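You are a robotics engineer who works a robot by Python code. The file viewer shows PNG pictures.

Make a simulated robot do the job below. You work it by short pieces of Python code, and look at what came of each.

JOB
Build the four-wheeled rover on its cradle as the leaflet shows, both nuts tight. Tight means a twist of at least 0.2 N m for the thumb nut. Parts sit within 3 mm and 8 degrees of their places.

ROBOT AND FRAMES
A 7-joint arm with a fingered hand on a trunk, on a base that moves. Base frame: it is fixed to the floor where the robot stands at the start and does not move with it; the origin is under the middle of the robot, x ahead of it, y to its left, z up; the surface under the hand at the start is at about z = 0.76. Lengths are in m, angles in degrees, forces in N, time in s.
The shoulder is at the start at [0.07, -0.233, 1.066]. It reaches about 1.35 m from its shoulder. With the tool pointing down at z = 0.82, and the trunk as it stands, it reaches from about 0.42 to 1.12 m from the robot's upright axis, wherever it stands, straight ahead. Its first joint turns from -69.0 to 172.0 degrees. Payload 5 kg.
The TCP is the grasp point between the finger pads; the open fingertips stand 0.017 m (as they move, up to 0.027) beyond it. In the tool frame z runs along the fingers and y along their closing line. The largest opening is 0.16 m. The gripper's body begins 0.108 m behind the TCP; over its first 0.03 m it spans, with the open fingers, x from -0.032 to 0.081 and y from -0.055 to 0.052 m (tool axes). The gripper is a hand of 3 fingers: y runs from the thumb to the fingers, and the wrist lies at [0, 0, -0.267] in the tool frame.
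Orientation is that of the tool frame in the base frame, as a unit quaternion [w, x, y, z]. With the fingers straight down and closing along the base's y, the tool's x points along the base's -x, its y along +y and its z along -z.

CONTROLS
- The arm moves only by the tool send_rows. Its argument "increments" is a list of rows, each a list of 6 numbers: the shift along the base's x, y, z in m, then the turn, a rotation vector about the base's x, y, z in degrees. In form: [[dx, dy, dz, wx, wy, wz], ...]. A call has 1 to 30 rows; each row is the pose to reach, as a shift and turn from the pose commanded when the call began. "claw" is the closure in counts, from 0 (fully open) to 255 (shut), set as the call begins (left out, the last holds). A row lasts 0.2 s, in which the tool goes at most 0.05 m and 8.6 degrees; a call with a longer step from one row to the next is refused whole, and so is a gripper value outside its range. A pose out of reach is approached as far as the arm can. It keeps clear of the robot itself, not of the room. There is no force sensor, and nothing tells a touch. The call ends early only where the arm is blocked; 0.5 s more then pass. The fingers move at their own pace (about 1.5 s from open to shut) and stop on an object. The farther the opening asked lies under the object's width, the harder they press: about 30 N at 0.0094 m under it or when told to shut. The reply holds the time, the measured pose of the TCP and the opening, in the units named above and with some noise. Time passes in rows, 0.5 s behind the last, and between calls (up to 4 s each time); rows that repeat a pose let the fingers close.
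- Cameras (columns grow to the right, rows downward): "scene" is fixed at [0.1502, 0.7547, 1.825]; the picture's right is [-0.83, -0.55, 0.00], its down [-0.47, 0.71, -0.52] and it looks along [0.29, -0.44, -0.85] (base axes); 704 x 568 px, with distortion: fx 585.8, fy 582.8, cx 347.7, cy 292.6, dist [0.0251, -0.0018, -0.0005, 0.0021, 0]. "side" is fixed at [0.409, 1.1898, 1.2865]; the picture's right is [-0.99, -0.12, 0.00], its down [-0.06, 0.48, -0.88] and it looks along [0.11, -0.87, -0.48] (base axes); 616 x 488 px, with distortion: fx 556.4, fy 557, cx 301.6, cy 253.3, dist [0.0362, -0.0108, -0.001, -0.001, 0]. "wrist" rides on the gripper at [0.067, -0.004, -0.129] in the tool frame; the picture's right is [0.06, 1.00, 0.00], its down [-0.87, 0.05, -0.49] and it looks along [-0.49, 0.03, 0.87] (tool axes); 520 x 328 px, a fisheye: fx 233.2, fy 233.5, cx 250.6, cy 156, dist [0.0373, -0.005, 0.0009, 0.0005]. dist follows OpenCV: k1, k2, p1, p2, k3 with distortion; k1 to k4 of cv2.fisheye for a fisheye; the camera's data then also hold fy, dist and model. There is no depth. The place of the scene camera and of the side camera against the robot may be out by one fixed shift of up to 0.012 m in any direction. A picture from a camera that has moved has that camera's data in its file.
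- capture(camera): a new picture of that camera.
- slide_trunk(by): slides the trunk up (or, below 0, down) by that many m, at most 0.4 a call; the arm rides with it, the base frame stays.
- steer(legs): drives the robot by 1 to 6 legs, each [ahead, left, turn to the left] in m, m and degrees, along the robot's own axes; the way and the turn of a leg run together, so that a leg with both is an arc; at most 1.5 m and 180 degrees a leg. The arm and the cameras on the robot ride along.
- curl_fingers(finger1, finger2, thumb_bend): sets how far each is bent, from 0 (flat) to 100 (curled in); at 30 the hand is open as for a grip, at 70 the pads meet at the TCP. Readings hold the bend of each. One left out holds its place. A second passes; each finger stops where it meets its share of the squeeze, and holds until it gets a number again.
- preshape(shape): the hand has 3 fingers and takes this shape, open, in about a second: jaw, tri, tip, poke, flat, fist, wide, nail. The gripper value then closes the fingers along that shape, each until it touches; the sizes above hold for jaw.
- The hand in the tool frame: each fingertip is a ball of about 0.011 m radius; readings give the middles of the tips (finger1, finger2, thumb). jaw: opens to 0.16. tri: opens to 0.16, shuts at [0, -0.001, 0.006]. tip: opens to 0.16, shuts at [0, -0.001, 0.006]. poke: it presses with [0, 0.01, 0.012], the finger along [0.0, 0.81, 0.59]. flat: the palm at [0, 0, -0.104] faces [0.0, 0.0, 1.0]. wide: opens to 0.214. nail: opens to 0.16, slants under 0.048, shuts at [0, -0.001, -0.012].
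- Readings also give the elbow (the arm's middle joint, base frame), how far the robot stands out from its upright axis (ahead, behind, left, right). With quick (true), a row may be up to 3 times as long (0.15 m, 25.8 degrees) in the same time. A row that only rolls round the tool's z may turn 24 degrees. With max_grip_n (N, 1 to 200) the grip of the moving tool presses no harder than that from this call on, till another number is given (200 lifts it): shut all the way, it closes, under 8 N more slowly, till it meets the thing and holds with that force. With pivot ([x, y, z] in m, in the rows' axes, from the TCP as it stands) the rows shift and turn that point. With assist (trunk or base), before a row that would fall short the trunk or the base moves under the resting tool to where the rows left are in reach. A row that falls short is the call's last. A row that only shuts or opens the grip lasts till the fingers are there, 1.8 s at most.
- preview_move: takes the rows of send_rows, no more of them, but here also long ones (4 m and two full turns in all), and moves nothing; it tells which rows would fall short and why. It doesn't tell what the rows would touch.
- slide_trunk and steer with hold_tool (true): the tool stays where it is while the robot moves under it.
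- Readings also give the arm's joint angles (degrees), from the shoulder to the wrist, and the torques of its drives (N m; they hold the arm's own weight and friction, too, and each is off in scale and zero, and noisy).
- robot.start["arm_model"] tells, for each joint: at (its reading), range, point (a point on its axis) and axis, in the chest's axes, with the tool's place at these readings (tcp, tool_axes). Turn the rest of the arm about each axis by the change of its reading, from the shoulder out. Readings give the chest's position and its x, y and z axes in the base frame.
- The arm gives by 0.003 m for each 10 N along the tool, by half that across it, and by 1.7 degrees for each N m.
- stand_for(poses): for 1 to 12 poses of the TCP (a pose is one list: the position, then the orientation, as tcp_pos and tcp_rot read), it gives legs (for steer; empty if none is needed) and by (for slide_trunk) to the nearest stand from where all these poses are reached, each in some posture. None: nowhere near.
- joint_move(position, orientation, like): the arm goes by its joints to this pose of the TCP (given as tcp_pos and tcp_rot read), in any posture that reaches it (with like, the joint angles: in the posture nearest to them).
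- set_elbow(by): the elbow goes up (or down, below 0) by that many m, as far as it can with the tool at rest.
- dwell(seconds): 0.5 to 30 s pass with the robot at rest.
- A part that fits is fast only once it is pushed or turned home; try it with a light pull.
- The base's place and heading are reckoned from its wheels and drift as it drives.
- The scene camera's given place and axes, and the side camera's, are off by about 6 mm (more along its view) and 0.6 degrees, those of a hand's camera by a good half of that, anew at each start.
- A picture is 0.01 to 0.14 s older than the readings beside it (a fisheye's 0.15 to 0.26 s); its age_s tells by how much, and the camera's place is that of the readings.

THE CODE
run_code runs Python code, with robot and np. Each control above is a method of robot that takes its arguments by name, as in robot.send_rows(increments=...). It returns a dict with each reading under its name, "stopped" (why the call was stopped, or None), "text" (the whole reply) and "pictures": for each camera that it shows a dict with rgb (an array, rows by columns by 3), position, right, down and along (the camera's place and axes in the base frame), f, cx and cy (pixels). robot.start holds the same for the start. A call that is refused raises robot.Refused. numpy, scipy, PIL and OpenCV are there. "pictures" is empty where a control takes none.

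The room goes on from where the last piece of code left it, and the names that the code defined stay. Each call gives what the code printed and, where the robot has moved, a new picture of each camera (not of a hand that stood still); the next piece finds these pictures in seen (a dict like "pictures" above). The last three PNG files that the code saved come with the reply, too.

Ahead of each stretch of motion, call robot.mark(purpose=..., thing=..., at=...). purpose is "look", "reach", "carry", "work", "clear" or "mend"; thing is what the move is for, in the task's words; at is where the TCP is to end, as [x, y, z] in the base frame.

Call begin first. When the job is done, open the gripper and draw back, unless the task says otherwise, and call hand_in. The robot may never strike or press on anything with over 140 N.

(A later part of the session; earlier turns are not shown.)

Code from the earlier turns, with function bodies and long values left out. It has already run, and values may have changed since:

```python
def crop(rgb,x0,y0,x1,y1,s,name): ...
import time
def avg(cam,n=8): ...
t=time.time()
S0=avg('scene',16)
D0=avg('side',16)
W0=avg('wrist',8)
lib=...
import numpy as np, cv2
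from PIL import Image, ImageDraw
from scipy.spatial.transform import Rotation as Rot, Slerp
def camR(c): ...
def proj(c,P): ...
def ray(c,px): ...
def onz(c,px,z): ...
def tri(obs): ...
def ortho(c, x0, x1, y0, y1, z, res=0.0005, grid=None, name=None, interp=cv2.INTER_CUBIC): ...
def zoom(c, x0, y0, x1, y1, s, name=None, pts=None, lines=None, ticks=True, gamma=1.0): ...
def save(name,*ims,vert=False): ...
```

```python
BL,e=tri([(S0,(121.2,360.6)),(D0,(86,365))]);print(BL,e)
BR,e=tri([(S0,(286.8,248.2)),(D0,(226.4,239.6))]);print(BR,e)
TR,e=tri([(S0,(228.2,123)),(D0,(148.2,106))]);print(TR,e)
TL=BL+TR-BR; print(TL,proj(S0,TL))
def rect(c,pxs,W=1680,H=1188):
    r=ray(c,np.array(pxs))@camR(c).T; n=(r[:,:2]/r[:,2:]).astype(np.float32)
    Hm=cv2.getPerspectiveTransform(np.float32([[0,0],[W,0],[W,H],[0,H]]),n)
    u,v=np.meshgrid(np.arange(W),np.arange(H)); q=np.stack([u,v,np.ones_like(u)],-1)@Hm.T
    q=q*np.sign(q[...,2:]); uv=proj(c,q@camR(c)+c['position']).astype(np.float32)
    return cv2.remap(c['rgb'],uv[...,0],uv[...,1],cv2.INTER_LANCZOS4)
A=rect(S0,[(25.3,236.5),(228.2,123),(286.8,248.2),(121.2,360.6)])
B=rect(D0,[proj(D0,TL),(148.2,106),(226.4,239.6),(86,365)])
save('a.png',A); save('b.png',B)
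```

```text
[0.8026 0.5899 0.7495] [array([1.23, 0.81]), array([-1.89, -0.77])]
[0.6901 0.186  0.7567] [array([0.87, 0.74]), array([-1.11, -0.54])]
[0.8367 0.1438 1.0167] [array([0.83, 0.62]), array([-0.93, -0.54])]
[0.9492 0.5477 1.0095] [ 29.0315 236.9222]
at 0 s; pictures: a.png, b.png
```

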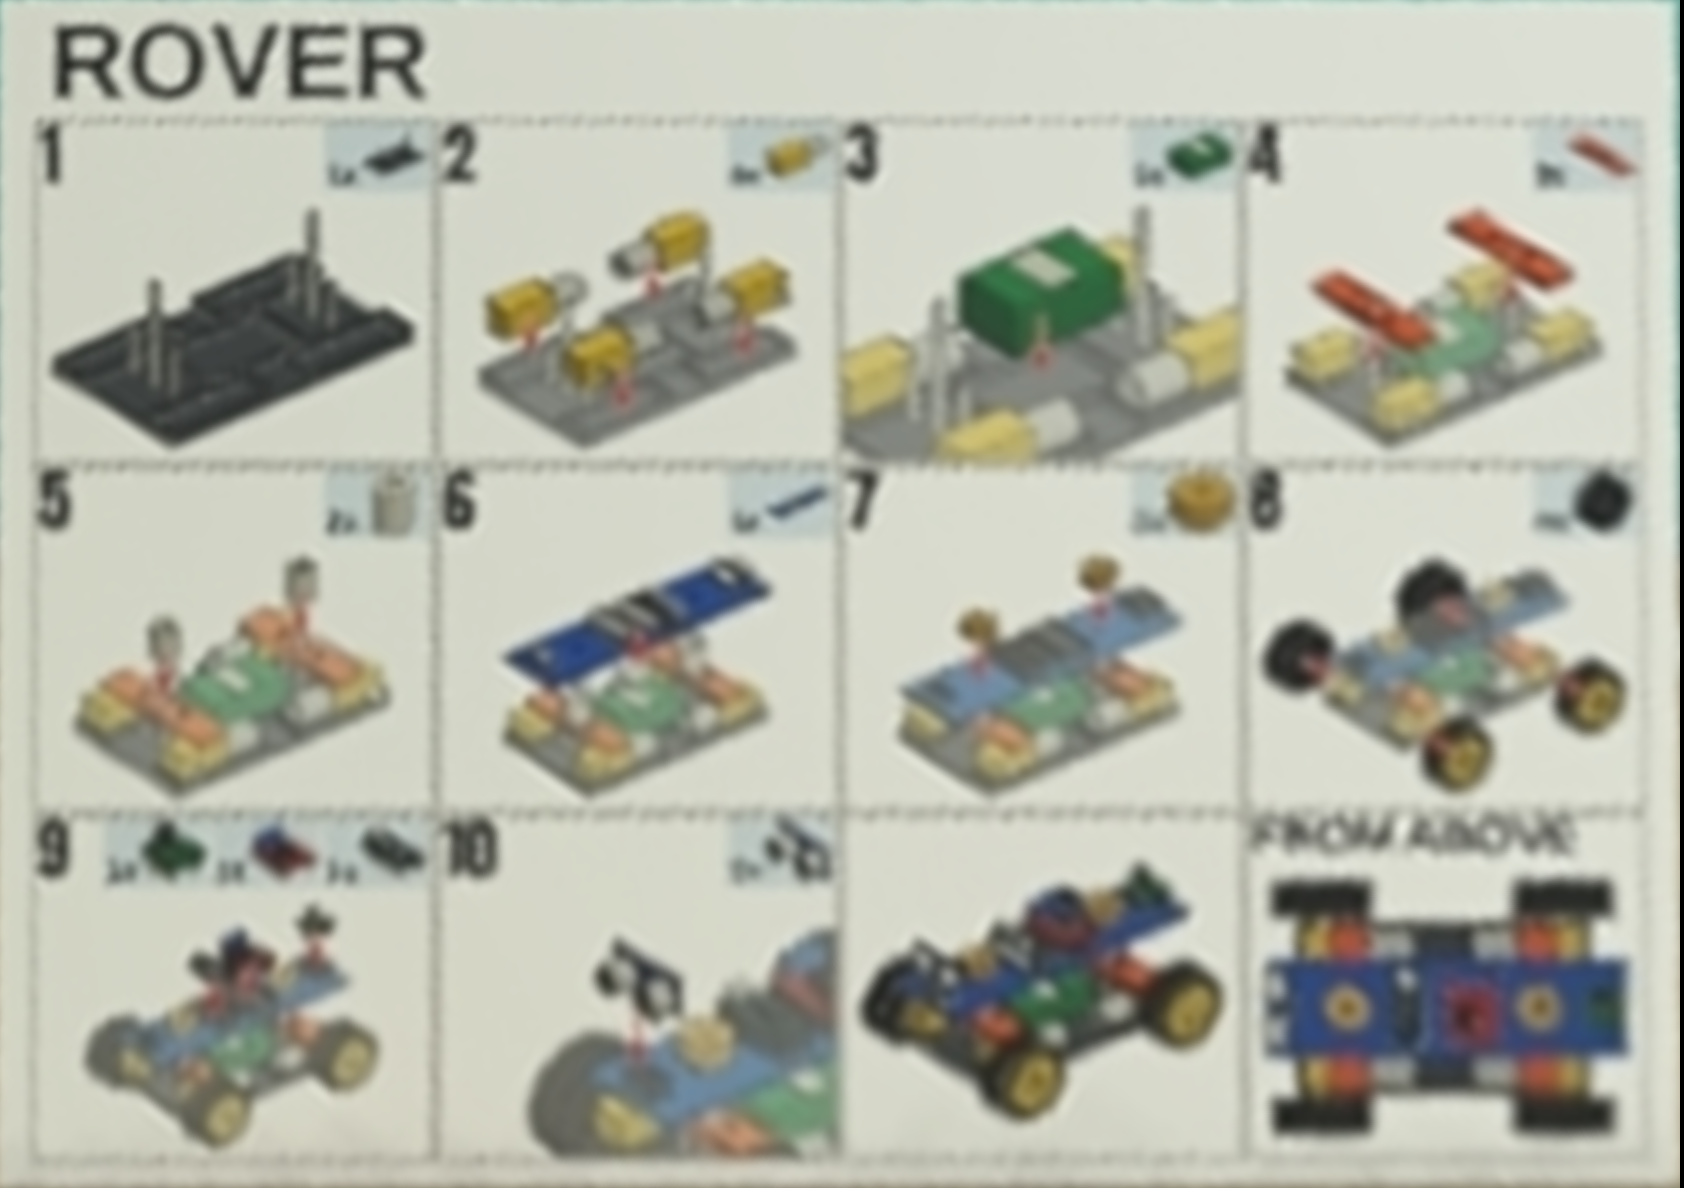

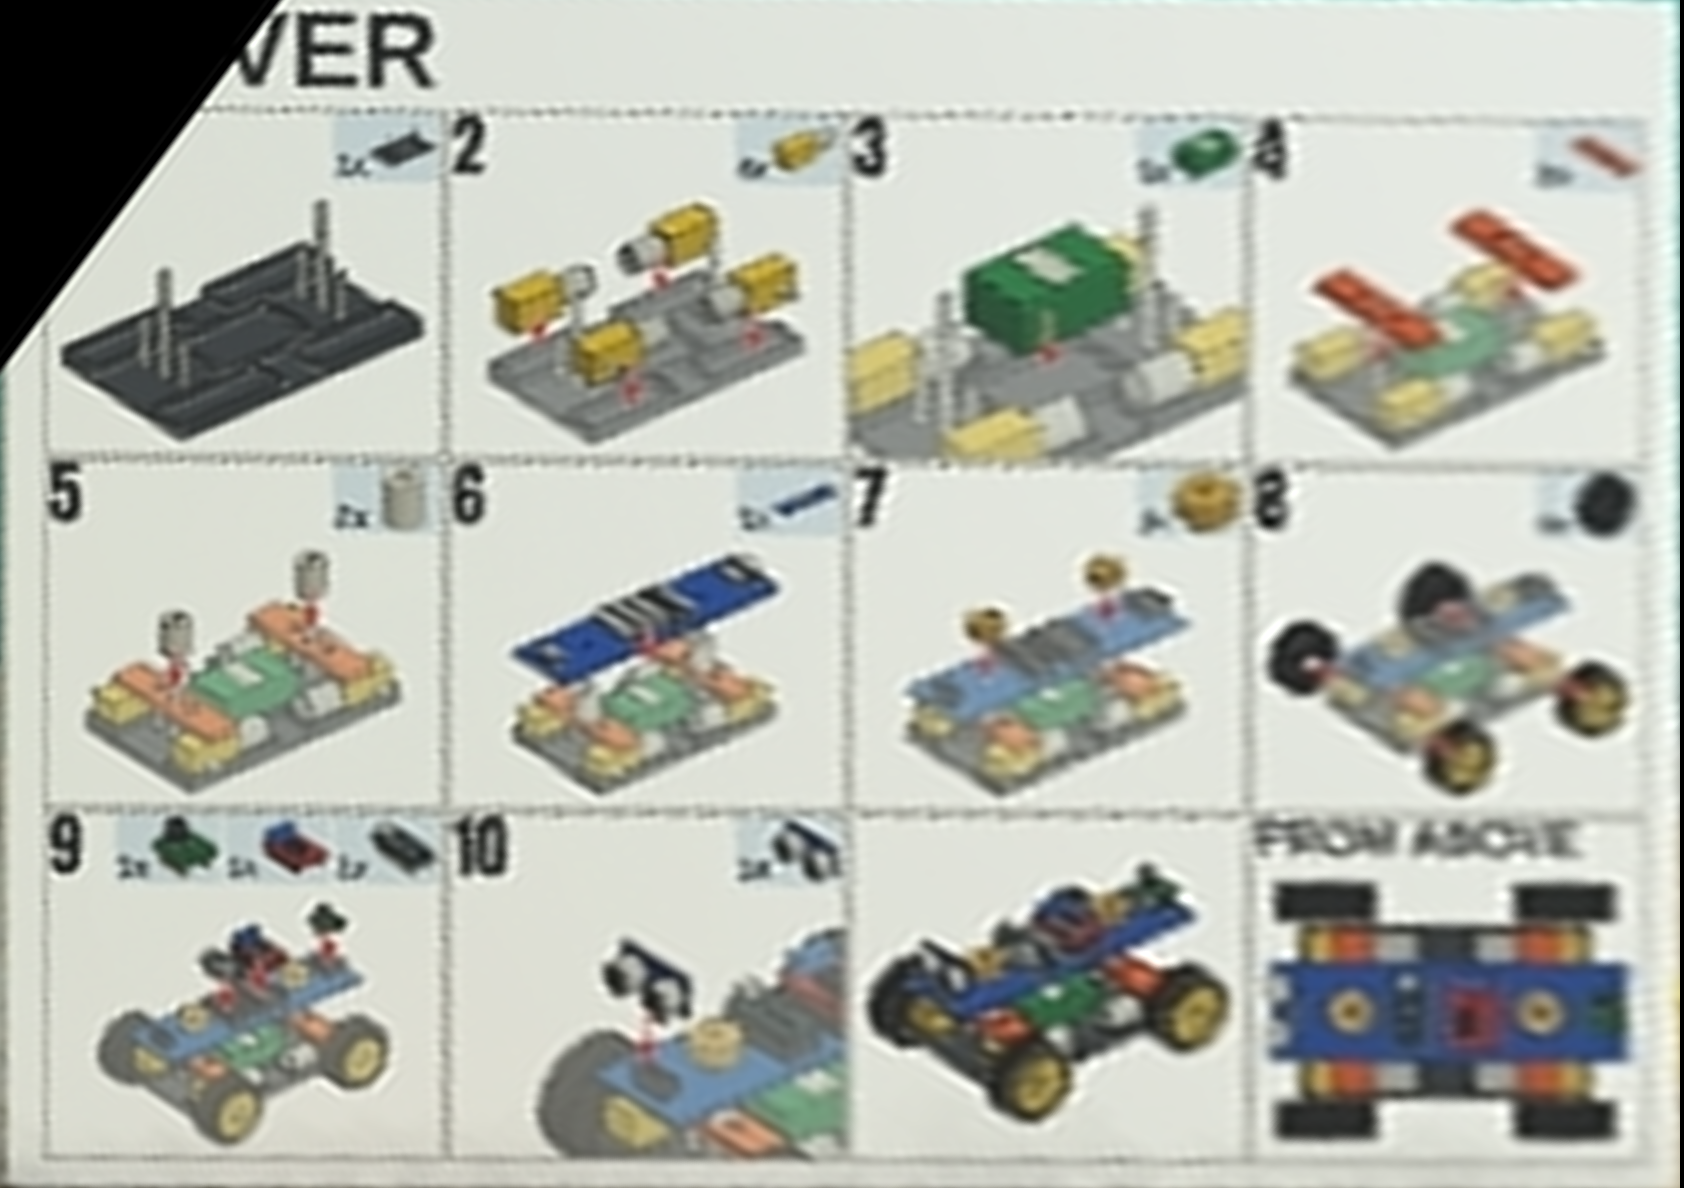

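```python
zoom(S0,235,335,355,450,10,'a.png',gamma=0.7)
zoom(D0,255,265,395,360,10,'b.png',gamma=0.7)
zoom(D0,215,345,370,475,9,'c.png')
```

```text
at 0 s; pictures: a.png, b.png, c.png
```

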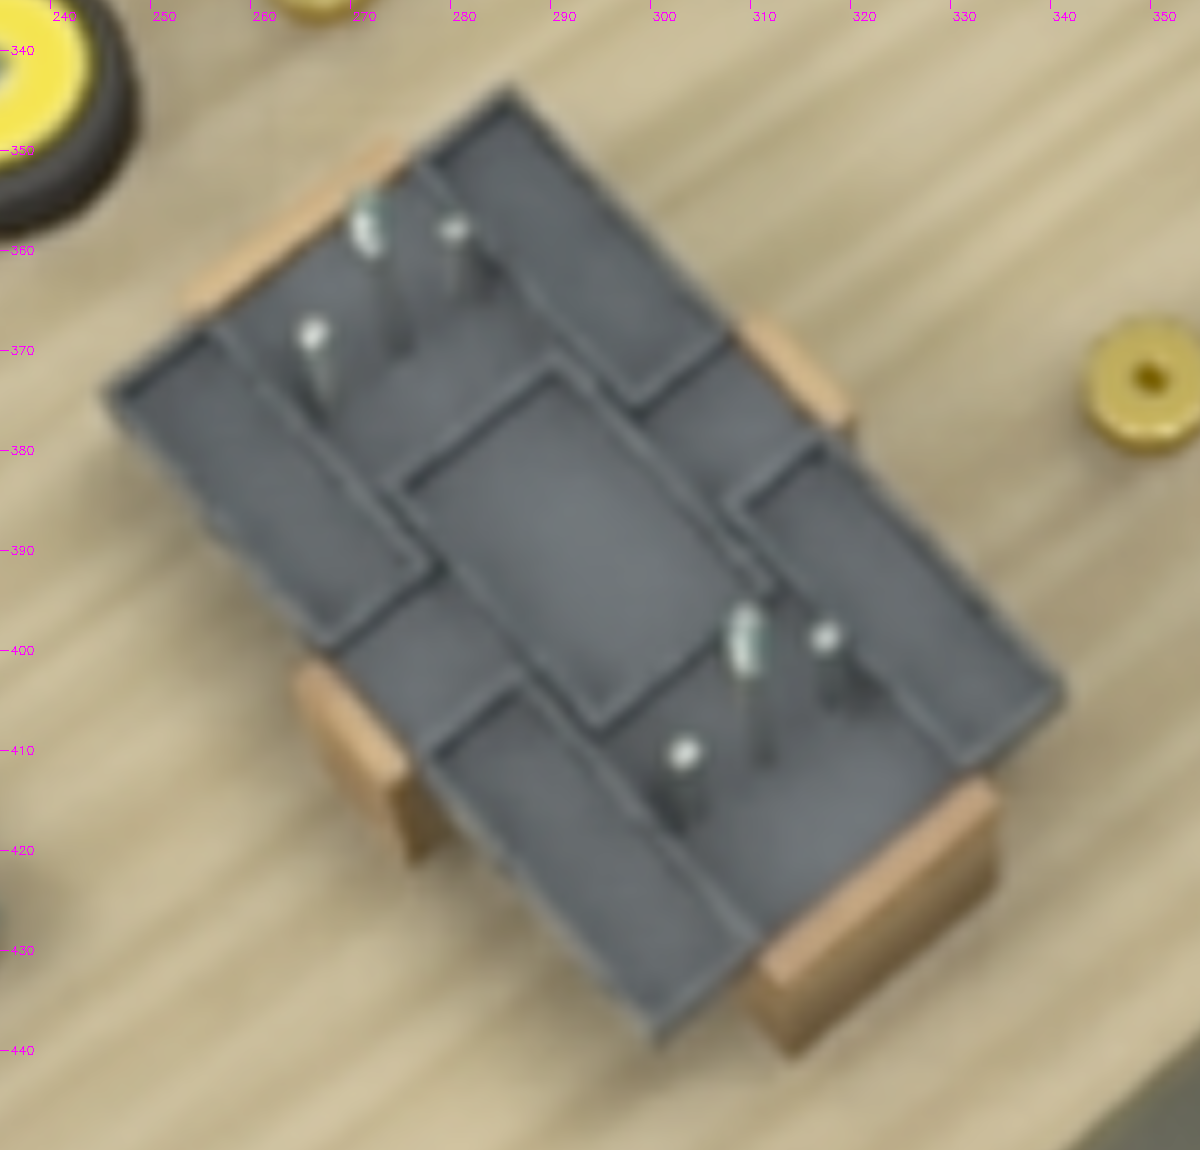

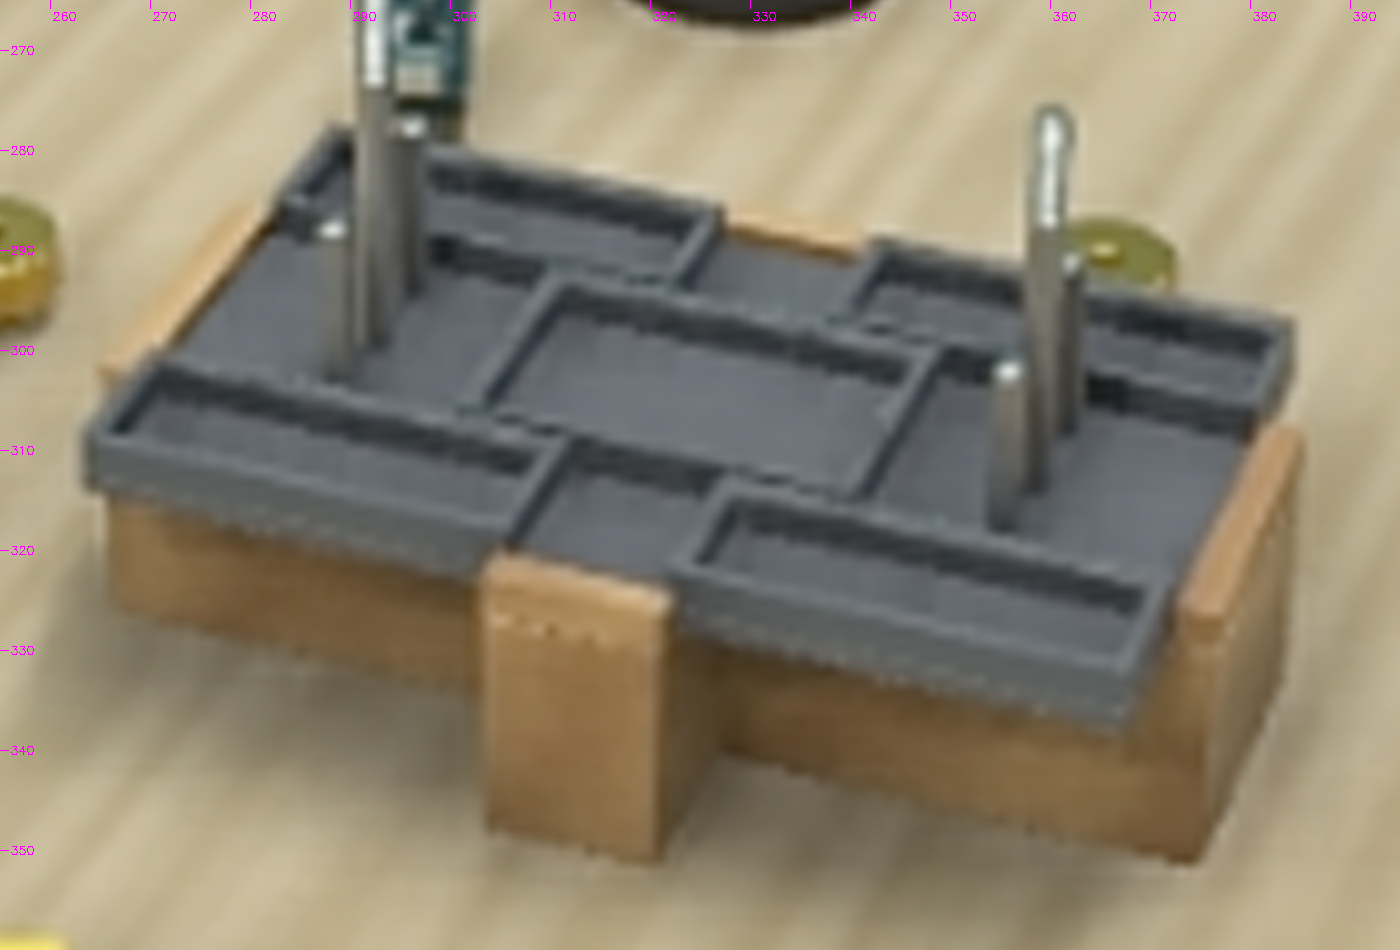

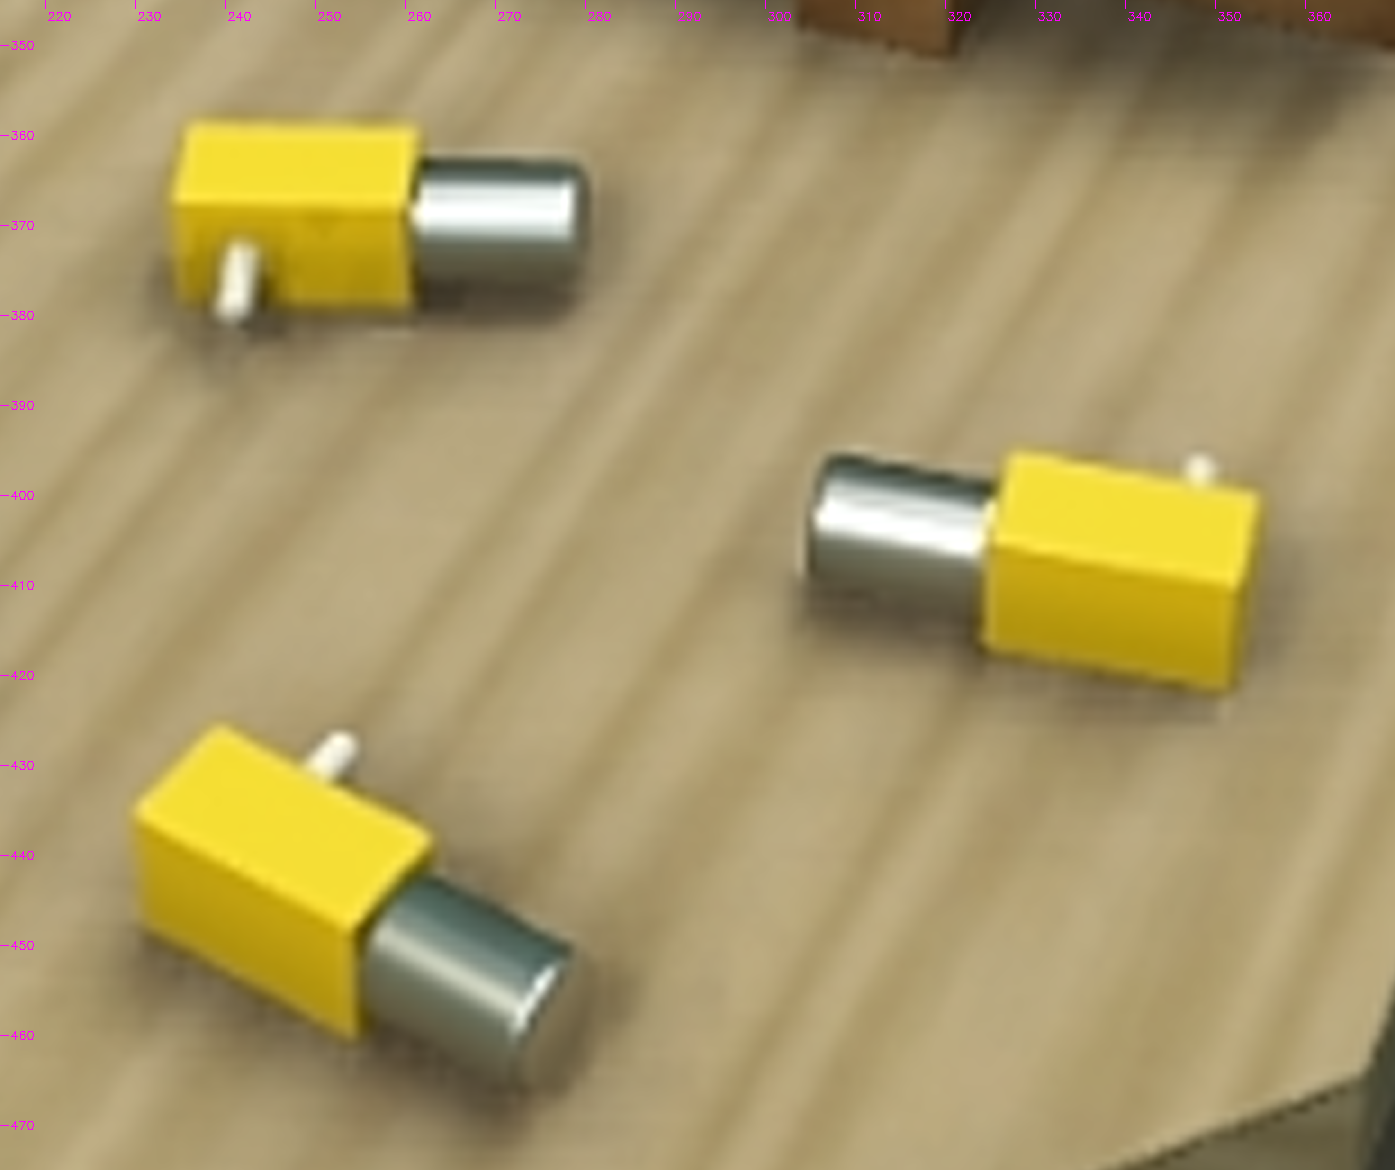

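```python
zoom(S0,70,360,280,520,7,'a.png')
zoom(D0,30,360,215,455,8,'b.png',gamma=0.7)
zoom(S0,205,195,385,375,7,'c.png',gamma=0.8)
```

```text
at 0 s; pictures: a.png, b.png, c.png
```

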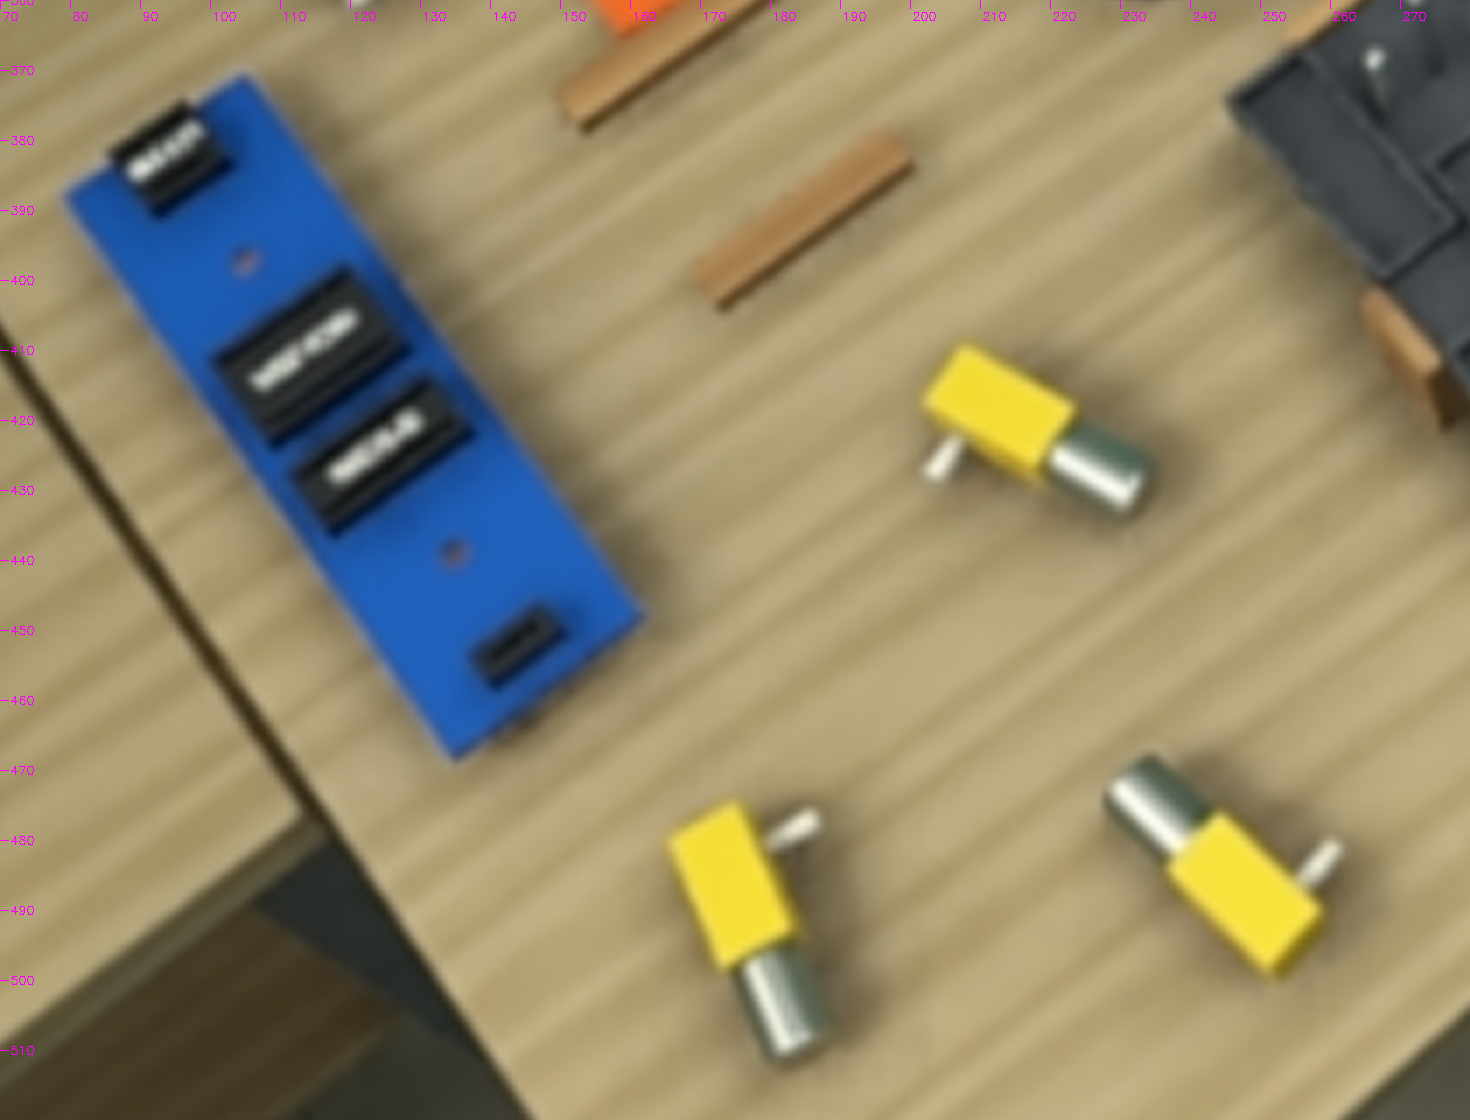

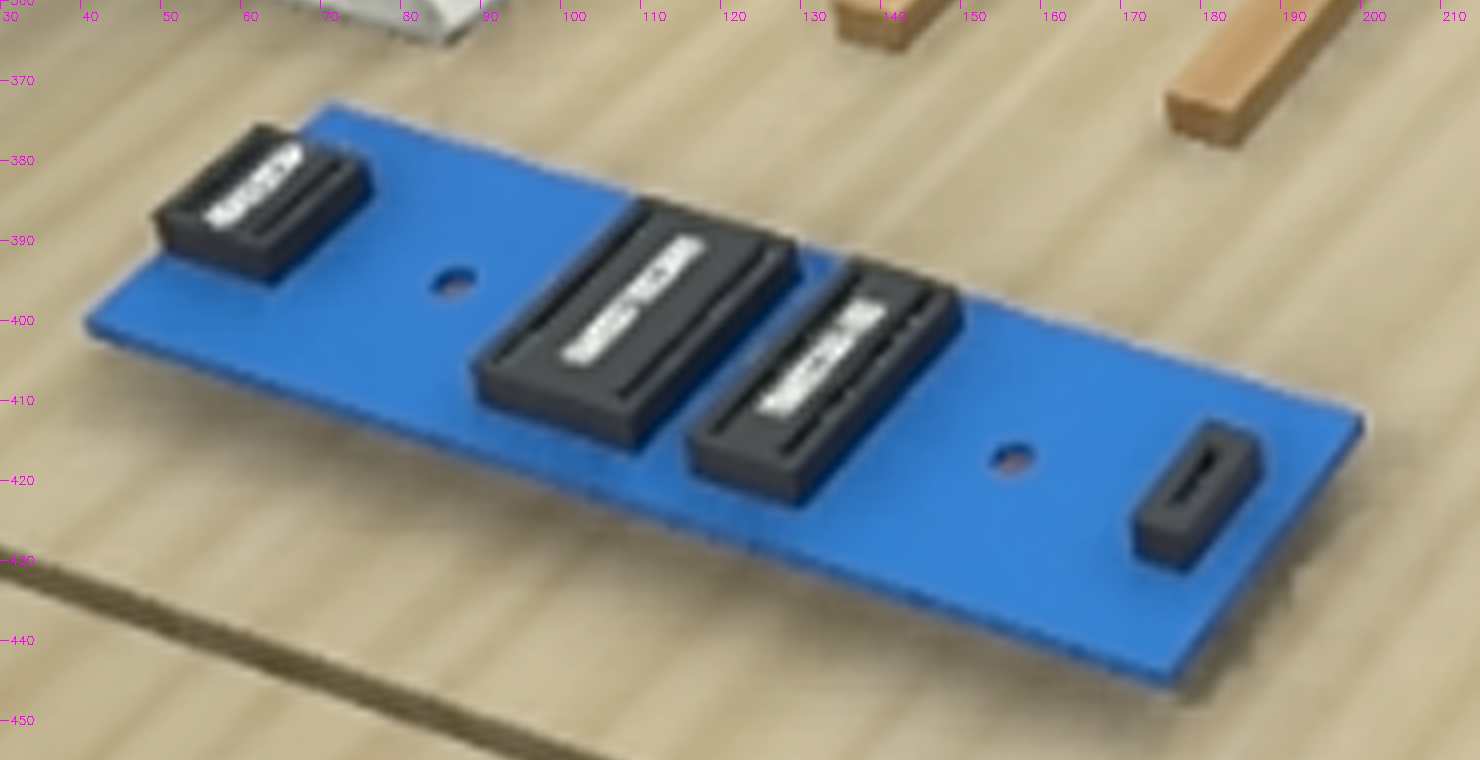

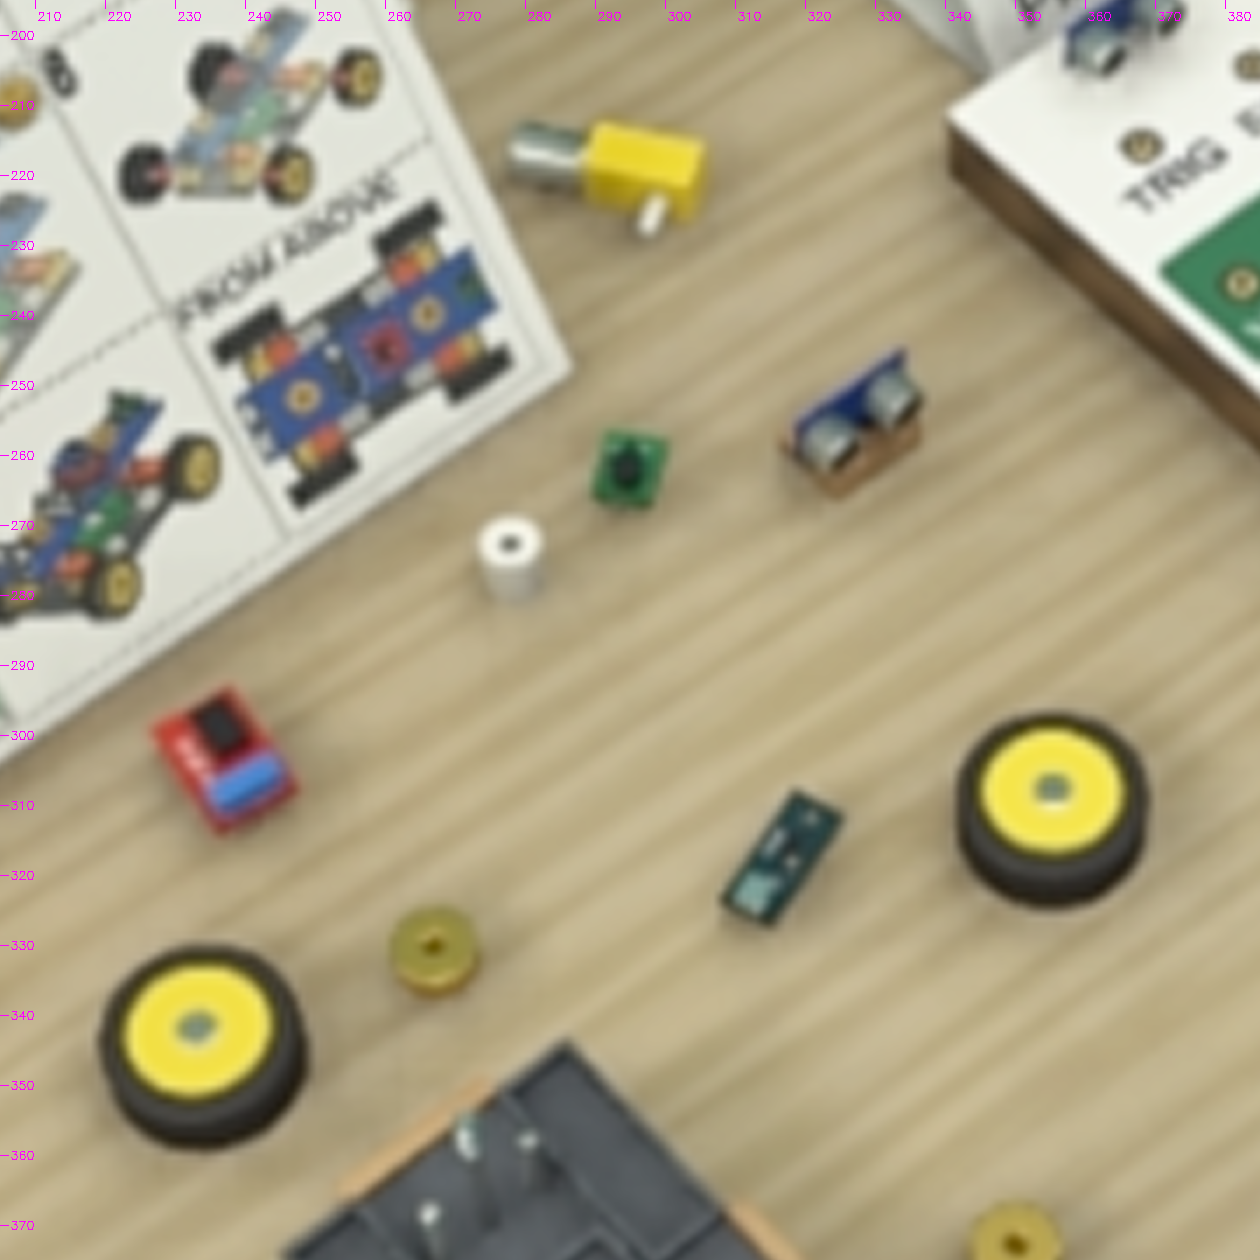

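```python
save('a.png',zoom(S0,310,0,420,120,7,gamma=0.6),zoom(D0,205,0,300,100,7,gamma=0.6))
R0=np.array([[-1,0,0],[0,1,0],[0,0,-1.]])
def Rz(a): return Rot.from_euler('z',a,degrees=True).as_matrix()
def Rx(a): return Rot.from_euler('x',a,degrees=True).as_matrix()
def Ry(a): return Rot.from_euler('y',a,degrees=True).as_matrix()
def Rd(psi): return Rz(psi)@R0
def q_of(R):
    q=Rot.from_matrix(R).as_quat(); return [float(q[3]),float(q[0]),float(q[1]),float(q[2])]
def R_of(q): return Rot.from_quat([q[1],q[2],q[3],q[0]]).as_matrix()
for i in range(5):
    c=robot.capture(camera='wrist')['pictures']['wrist']; print(c['position'],c['along'],c['right'],c['age_s'])
tests={'A':([0.56,0.585,0.775],-90),'B':([0.45,0.645,0.775],85),'C':([0.53,0.72,0.775],-115),'D':([0.73,0.115,0.775],110),
'ch1':([0.52,0.50,0.81],-105),'ch2':([0.41,0.45,0.81],75),'bat':([0.31,-0.23,0.775],30),'strap':([0.22,-0.35,0.765],0),'w4':([0.49,-0.49,0.775],0),'deck':([0.71,0.68,0.775],-15),'sp2':([0.83,0.12,0.775],0)}
for k,(p,psi) in tests.items():
    print(k,robot.stand_for(poses=[p+q_of(Rd(psi))]))
```

```text
[ 0.6179 -0.1119  1.1737] [ 0.49    0.0318 -0.8712] [-0.0624  0.9981  0.0014] 0.167
[ 0.6179 -0.1119  1.1737] [ 0.49    0.0318 -0.8712] [-0.0624  0.9981  0.0014] 0.167
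[ 0.6179 -0.1119  1.1737] [ 0.49    0.0318 -0.8712] [-0.0624  0.9981  0.0014] 0.167
[ 0.6179 -0.1119  1.1737] [ 0.49    0.0318 -0.8712] [-0.0624  0.9981  0.0014] 0.167
[ 0.6179 -0.1119  1.1737] [ 0.49    0.0318 -0.8712] [-0.0624  0.9981  0.0014] 0.167
A {'stopped': None, 'text': 'legs: [[0.0, 0.15, 0.0]]\nby: 0.0', 'legs': [[0.0, 0.15, 0.0]], 'by': 0.0, 'pictures': {}}
B {'stopped': None, 'text': 'legs: [[0.0, 0.075, 0.0], [0.0, 0.0, 15.0]]\nby: 0.0', 'legs': [[0.0, 0.075, 0.0], [0.0, 0.0, 15.0]], 'by': 0.0, 'pictures': {}}
C {'stopped': None, 'text': 'legs: [[0.075, 0.15, 0.0], [0.0, 0.0, 15.0]]\nby: 0.0', 'legs': [[0.075, 0.15, 0.0], [0.0, 0.0, 15.0]], 'by': 0.0, 'pictures': {}}
D {'stopped': None, 'text': 'legs: []\nby: 0.0', 'legs': [], 'by': 0.0, 'pictures': {}}
ch1 {'stopped': None, 'text': 'legs: [[0.0, 0.0, 15.0]]\nby: 0.0', 'legs': [[0.0, 0.0, 15.0]], 'by': 0.0, 'pictures': {}}
ch2 {'stopped': None, 'text': 'legs: [[-0.075, 0.0, 0.0]]\nby: 0.0', 'legs': [[-0.075, 0.0, 0.0]], 'by': 0.0, 'pictures': {}}
bat {'stopped': None, 'text': 'legs: []\nby: 0.4', 'legs': [], 'by': 0.4, 'pictures': {}}
strap {'stopped': None, 'text': 'legs: []\nby: -0.4', 'legs': [], 'by': -0.4, 'pictures': {}}
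w4 {'stopped': None, 'text': 'legs: []\nby: 0.0', 'legs': [], 'by': 0.0, 'pictures': {}}
deck {'stopped': None, 'text': 'legs: [[0.075, 0.3, 0.0]]\nby: 0.0', 'legs': [[0.075, 0.3, 0.0]], 'by': 0.0, 'pictures': {}}
sp2 {'stopped': None, 'text': 'legs: []\nby: 0.0', 'legs': [], 'by': 0.0, 'pictures': {}}
at 0 s; pictures: scene, wrist, side, a.png
```

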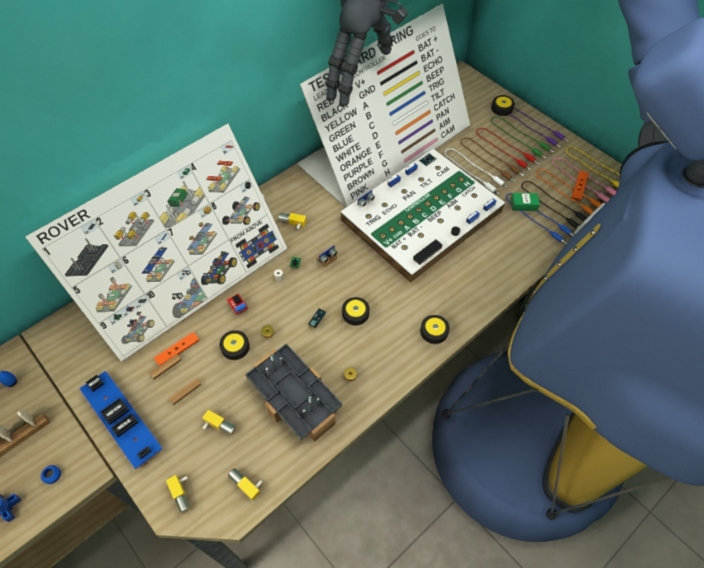

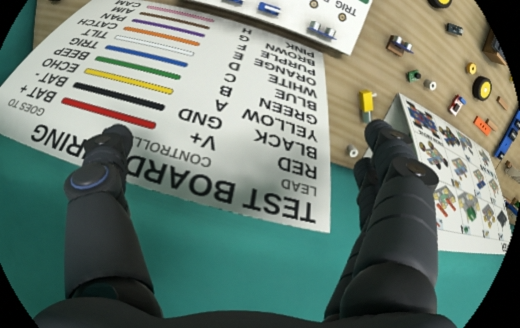

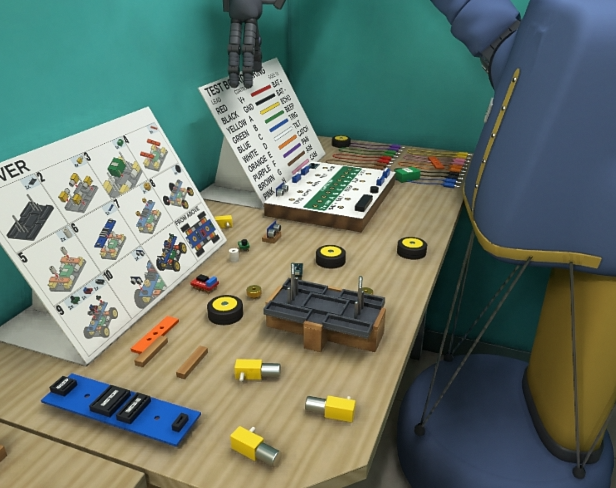

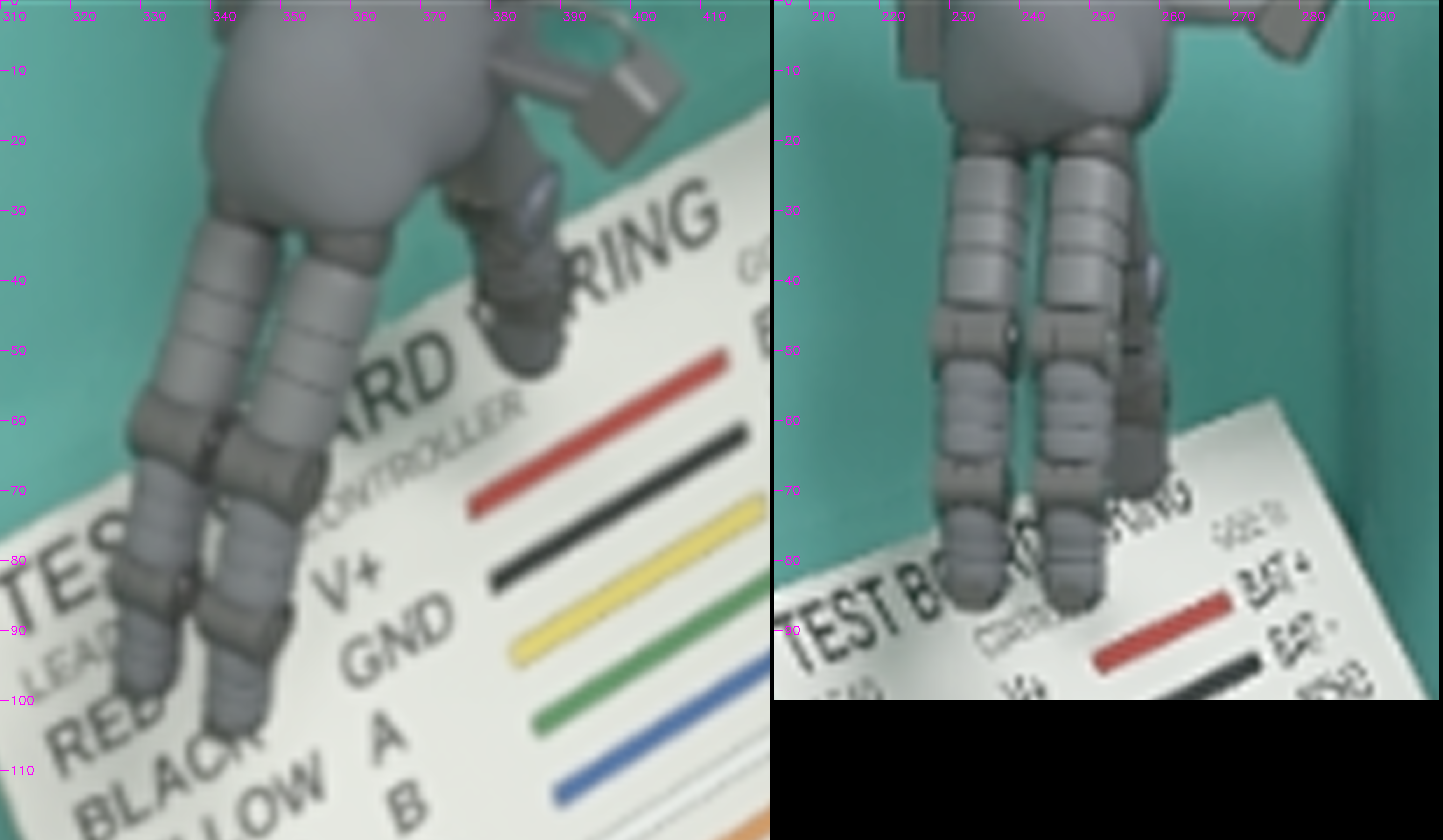

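```python
AM=robot.start['arm_model']
AQ=np.array(AM['at']); AP=np.array(AM['point']); AX=np.array(AM['axis']); AX/=np.linalg.norm(AX,axis=1,keepdims=True); ARNG=np.array(AM['range'])
ATCP=np.array(AM['tcp']); AR=np.array(AM['tool_axes']).T
def rodr(a,t):
    K=np.array([[0,-a[2],a[1]],[a[2],0,-a[0]],[-a[1],a[0],0]]); return np.eye(3)+np.sin(t)*K+(1-np.cos(t))*K@K
def fk(q,chest=(np.zeros(3),np.eye(3)),full=False):
    R=chest[1].copy(); t=np.array(chest[0],float); pts=[]; axs=[]
    for i in range(7):
        pts.append(R@AP[i]+t); axs.append(R@AX[i])
        Ri=rodr(AX[i],np.radians(q[i]-AQ[i])); t=t+R@(AP[i]-Ri@AP[i]); R=R@Ri
    if full: return R@ATCP+t,R@AR,np.array(pts),np.array(axs)
    return R@ATCP+t,R@AR
def ik(p,R,chest,q0,iters=150,center=0.05):
    q=np.array(q0,float); mid=ARNG.mean(1); half=(ARNG[:,1]-ARNG[:,0])/2
    for it in range(iters):
        pp,RR,pts,axs=fk(q,chest,True)
        e=np.r_[p-pp,0.3*Rot.from_matrix(R@RR.T).as_rotvec()]
        J=np.r_[np.cross(axs,pp-pts).T,0.3*axs.T]
        Jp=J.T@np.linalg.inv(J@J.T+1e-4*np.eye(6))
        u=(q-mid)/half; g=-center*u**5
        dq=Jp@e+(np.eye(7)-Jp@J)@g
        m=np.abs(dq).max()
        if m>0.25: dq*=0.25/m
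        q=np.clip(q+np.degrees(dq),ARNG[:,0],ARNG[:,1])
        if m<2e-4: break
    pp,RR=fk(q,chest); err=np.linalg.norm(p-pp)+0.3*np.linalg.norm(Rot.from_matrix(R@RR.T).as_rotvec())
    return q,err,(np.minimum(q-ARNG[:,0],ARNG[:,1]-q)).min()
st=robot.start
ch=(np.array(st['chest position']),np.array(st['chest axes']).T)
print(fk(st['joint angles'],ch,True))
print(tri([(S0,(510,357)),(D0,(467,243))]))
# hypothetical stands, tested by stand_for
def feas(base,p,R,dz=0):
    # base=(x,y,heading); transform target so that the present robot sees it alike
    b0=np.array(cur_base[:2]+[0.]); pl=Rz(-base[2])@(np.array(p)-np.array([base[0],base[1],0])); Rl=Rz(-base[2])@R
    pw=Rz(cur_base[2])@pl+b0-np.array([0,0,dz]); Rw=Rz(cur_base[2])@Rl
    r=robot.stand_for(poses=[list(map(float,pw))+q_of(Rw)])
    return r.get('legs')==[] and r.get('by')==0, r['text']
cur_base=list(st['robot x, y, heading'])
def Rtilt(dirdeg,el,camup=True):
    # tool pointing towards compass dirdeg, el degrees below horizontal, closing line horizontal
    z=Rz(dirdeg)@np.array([np.cos(np.radians(el)),0,-np.sin(np.radians(el))])
    x=Rz(dirdeg)@np.array([np.sin(np.radians(el)),0,np.cos(np.radians(el))])
    if not camup: x=-x
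    return np.c_[x,np.cross(z,x),z]
T={k:(p,Rd(psi)) for k,(p,psi) in tests.items()}
T['wLf']=([0.55,0.53,0.805],Rtilt(-105,20)); T['wLn']=([0.42,0.565,0.805],Rtilt(-105,20))
T['wRf']=([0.52,0.39,0.805],Rtilt(75,20)); T['wRn']=([0.385,0.425,0.805],Rtilt(75,20))
t=time.time()
for base in [(0,0.35,0),(0,0.45,0),(0,0.35,15),(-0.05,0.5,0),(0,0.55,-15)]:
    print(base,[k for k,(p,R) in T.items() if not feas(base,p,R)[0]],time.time()-t)
```

```text
(array([ 0.6816, -0.1046,  1.0487]), array([[-1.    ,  0.0004,  0.0031],
       [ 0.0005,  1.    , -0.0019],
       [-0.0031, -0.0019, -1.    ]]), array([[ 0.0702, -0.1451,  1.066 ],
       [ 0.0702, -0.233 ,  1.0659],
       [ 0.1774, -0.3147,  1.167 ],
       [ 0.4485, -0.4741,  1.4059],
       [ 0.6268, -0.0877,  1.3909],
       [ 0.6807, -0.1041,  1.3154],
       [ 0.6809, -0.1042,  1.2604]]), array([[ 0.    , -1.    ,  0.    ],
       [ 0.6858,  0.    , -0.7278],
       [ 0.6365, -0.4848,  0.5999],
       [-0.5375,  0.2789,  0.7958],
       [ 0.7662, -0.2326,  0.599 ],
       [ 0.2912,  0.9567, -0.0009],
       [ 0.0031, -0.0019, -1.    ]]))
(array([0.1766, 0.1456, 0.7521]), [array([-6.21, -6.61]), array([8.54, 2.82])])
(0, 0.35, 0) ['A', 'C', 'wLf', 'wLn', 'wRn'] 6.218079328536987
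(0, 0.45, 0) ['C', 'wLf', 'wLn', 'wRn'] 12.362358808517456
(0, 0.35, 15) ['ch1', 'wLf', 'wLn', 'wRf', 'wRn'] 18.65912365913391
(-0.05, 0.5, 0) ['C', 'w4', 'wLf', 'wLn', 'wRn'] 24.809620141983032
(0, 0.55, -15) ['A', 'C', 'w4', 'wLf', 'wLn', 'wRn'] 31.565547943115234
at 0 s; pictures: scene, wrist, side
```

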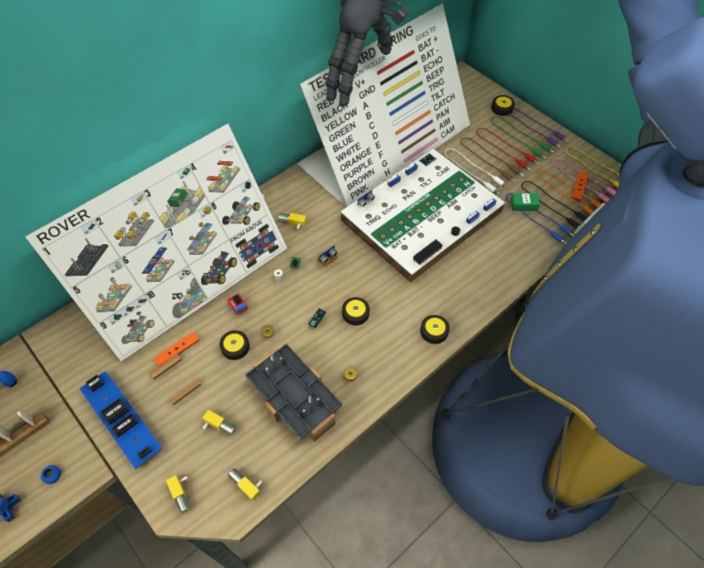

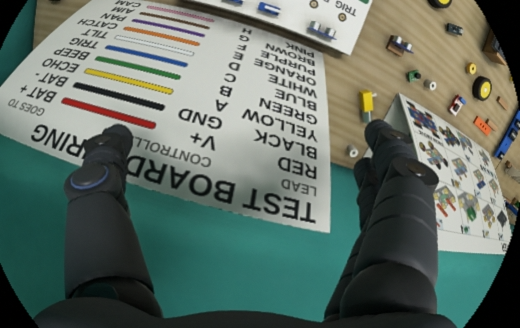

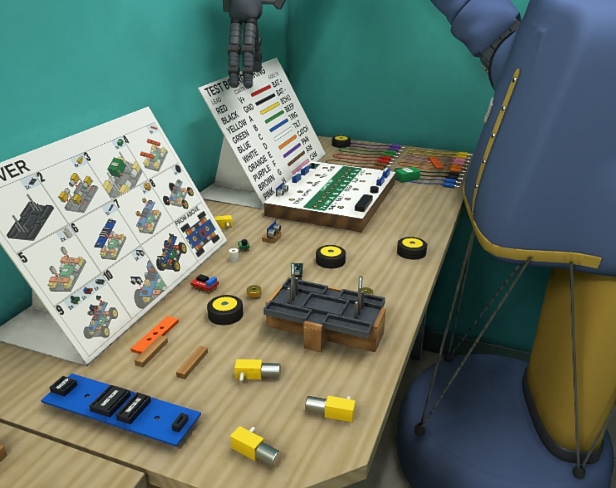

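```python
def chest_of(base,dz=0):
    return (np.array([base[0],base[1],1.0654+dz])+Rz(base[2])@np.array([0.0098,-0.0096,0])*0,Rz(base[2]))
rng=np.random.default_rng(0)
def iks(p,R,ch,n=12):
    out=[]
    for i in range(n):
        q0=AQ if i==0 else rng.uniform(ARNG[:,0],ARNG[:,1])
        q,e,m=ik(np.array(p),R,ch,q0)
        if e<0.002 and not any(np.abs(q-o[0]).max()<15 for o in out): out.append((q,m))
    return out
for base in [(0,0.42,0)]:
  for dz in [0,0.2]:
    ch=chest_of(base,dz); print(base,dz)
    for k,(p,R) in T.items():
        for q,m in iks(p,R,ch,6):
            pts=fk(q,ch,True)[2]
            print('  ',k,np.round(q),round(m),'elbow',np.round(pts[3],2))
```

```text
(0, 0.42, 0) 0
   B [ 117.   -4. -105.  119.  -61.   16.   39.] 19 elbow [0.56 0.27 1.32]
   C [ 119.  -10. -110.  104.  -59.   22. -129.] 13 elbow [0.55 0.33 1.32]
   D [ 116.   46. -120.  108.  -74.   14.  -51.] 10 elbow [ 0.44 -0.19  1.23]
   ch2 [ 121.   15. -105.  141.  -62.   15.   51.] 3 elbow [0.54 0.08 1.35]
   bat [ 29. 126. -50. 134. -58.  12.  -6.] 10 elbow [-0.06 -0.28  1.34]
   bat [122.   9. 101. 134.  57.  12.   6.] 10 elbow [0.53 0.06 1.35]
   strap [ 39. 131. -68. 124. -56.  15.   4.] 16 elbow [-0.14 -0.26  1.34]
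   w4 [120.  26. 108.  88.  58.  28.  63.] 26 elbow [ 0.5  -0.09  1.3 ]
   w4 [ -7. 118. -26.  88. -56.  29.   2.] 28 elbow [ 0.13 -0.31  1.31]
   w4 [129.  29. 116.  90.  42.  34.  55.] 31 elbow [ 0.44 -0.11  1.36]
   deck [ 112.   -6. -112.   85.  -68.   24.  107.] 16 elbow [0.59 0.28 1.26]
   sp2 [ 113.   38. -121.   92.  -74.   18.   51.] 10 elbow [ 0.5  -0.13  1.23]
   wRf [ 60.  70. -79. 142. -17.  -2. 160.] 2 elbow [ 0.26 -0.33  0.96]
   wRf [ 20.  55. -25. 142. -46.  -2. 159.] 2 elbow [ 0.21 -0.26  0.77]
(0, 0.42, 0) 0.2
   A [ 102.   -1. -121.  109.  -56.    2. -163.] 9 elbow [0.62 0.23 1.37]
   B [  96.   -7. -113.  113.  -66.   -3.   34.] 16 elbow [0.62 0.3  1.31]
   C [  97.  -12. -114.   98.  -63.    4. -135.] 11 elbow [0.6  0.34 1.32]
   D [  93.   47. -112.  103.  -70.   -2.  -55.] 14 elbow [ 0.48 -0.19  1.28]
   ch1 [ 102.    9. -117.  121.  -63.   -2. -146.] 21 elbow [0.62 0.13 1.37]
   ch2 [ 100.   10. -116.  136.  -65.  -10.   46.] 8 elbow [0.62 0.13 1.35]
   bat [ 52. 107. -83. 128. -60.  -9. -11.] 16 elbow [-0.03 -0.36  1.35]
   strap [ 51. 116. -92. 118. -50.  -2.   1.] 26 elbow [-0.1  -0.33  1.4 ]
   strap [ -3. 121. -68. 120. -16.   3.  11.] 24 elbow [ 0.09 -0.31  1.53]
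   w4 [ 73.  90. -90.  80. -73.   3. -10.] 11 elbow [ 0.1  -0.37  1.26]
   w4 [-25.  88.  10.  80. -75.   1. -11.] 9 elbow [ 0.1  -0.37  1.24]
   w4 [108.  33. 124.  84.  47.  19.  60.] 23 elbow [ 0.5  -0.14  1.39]
   deck [  93.   -7. -112.   79.  -69.    7.  102.] 15 elbow [0.62 0.29 1.28]
   sp2 [  93.   39. -112.   87.  -70.    4.   48.] 14 elbow [ 0.52 -0.14  1.28]
   wRf [ 38.  64. -78. 128. -10.   2. 138.] 16 elbow [ 0.24 -0.3   1.05]
   wRn [ 29.  65. -84. 139.  -2.  -9. 127.] 5 elbow [ 0.2  -0.3   1.03]
at 0 s; pictures: none, as the robot has not moved
```

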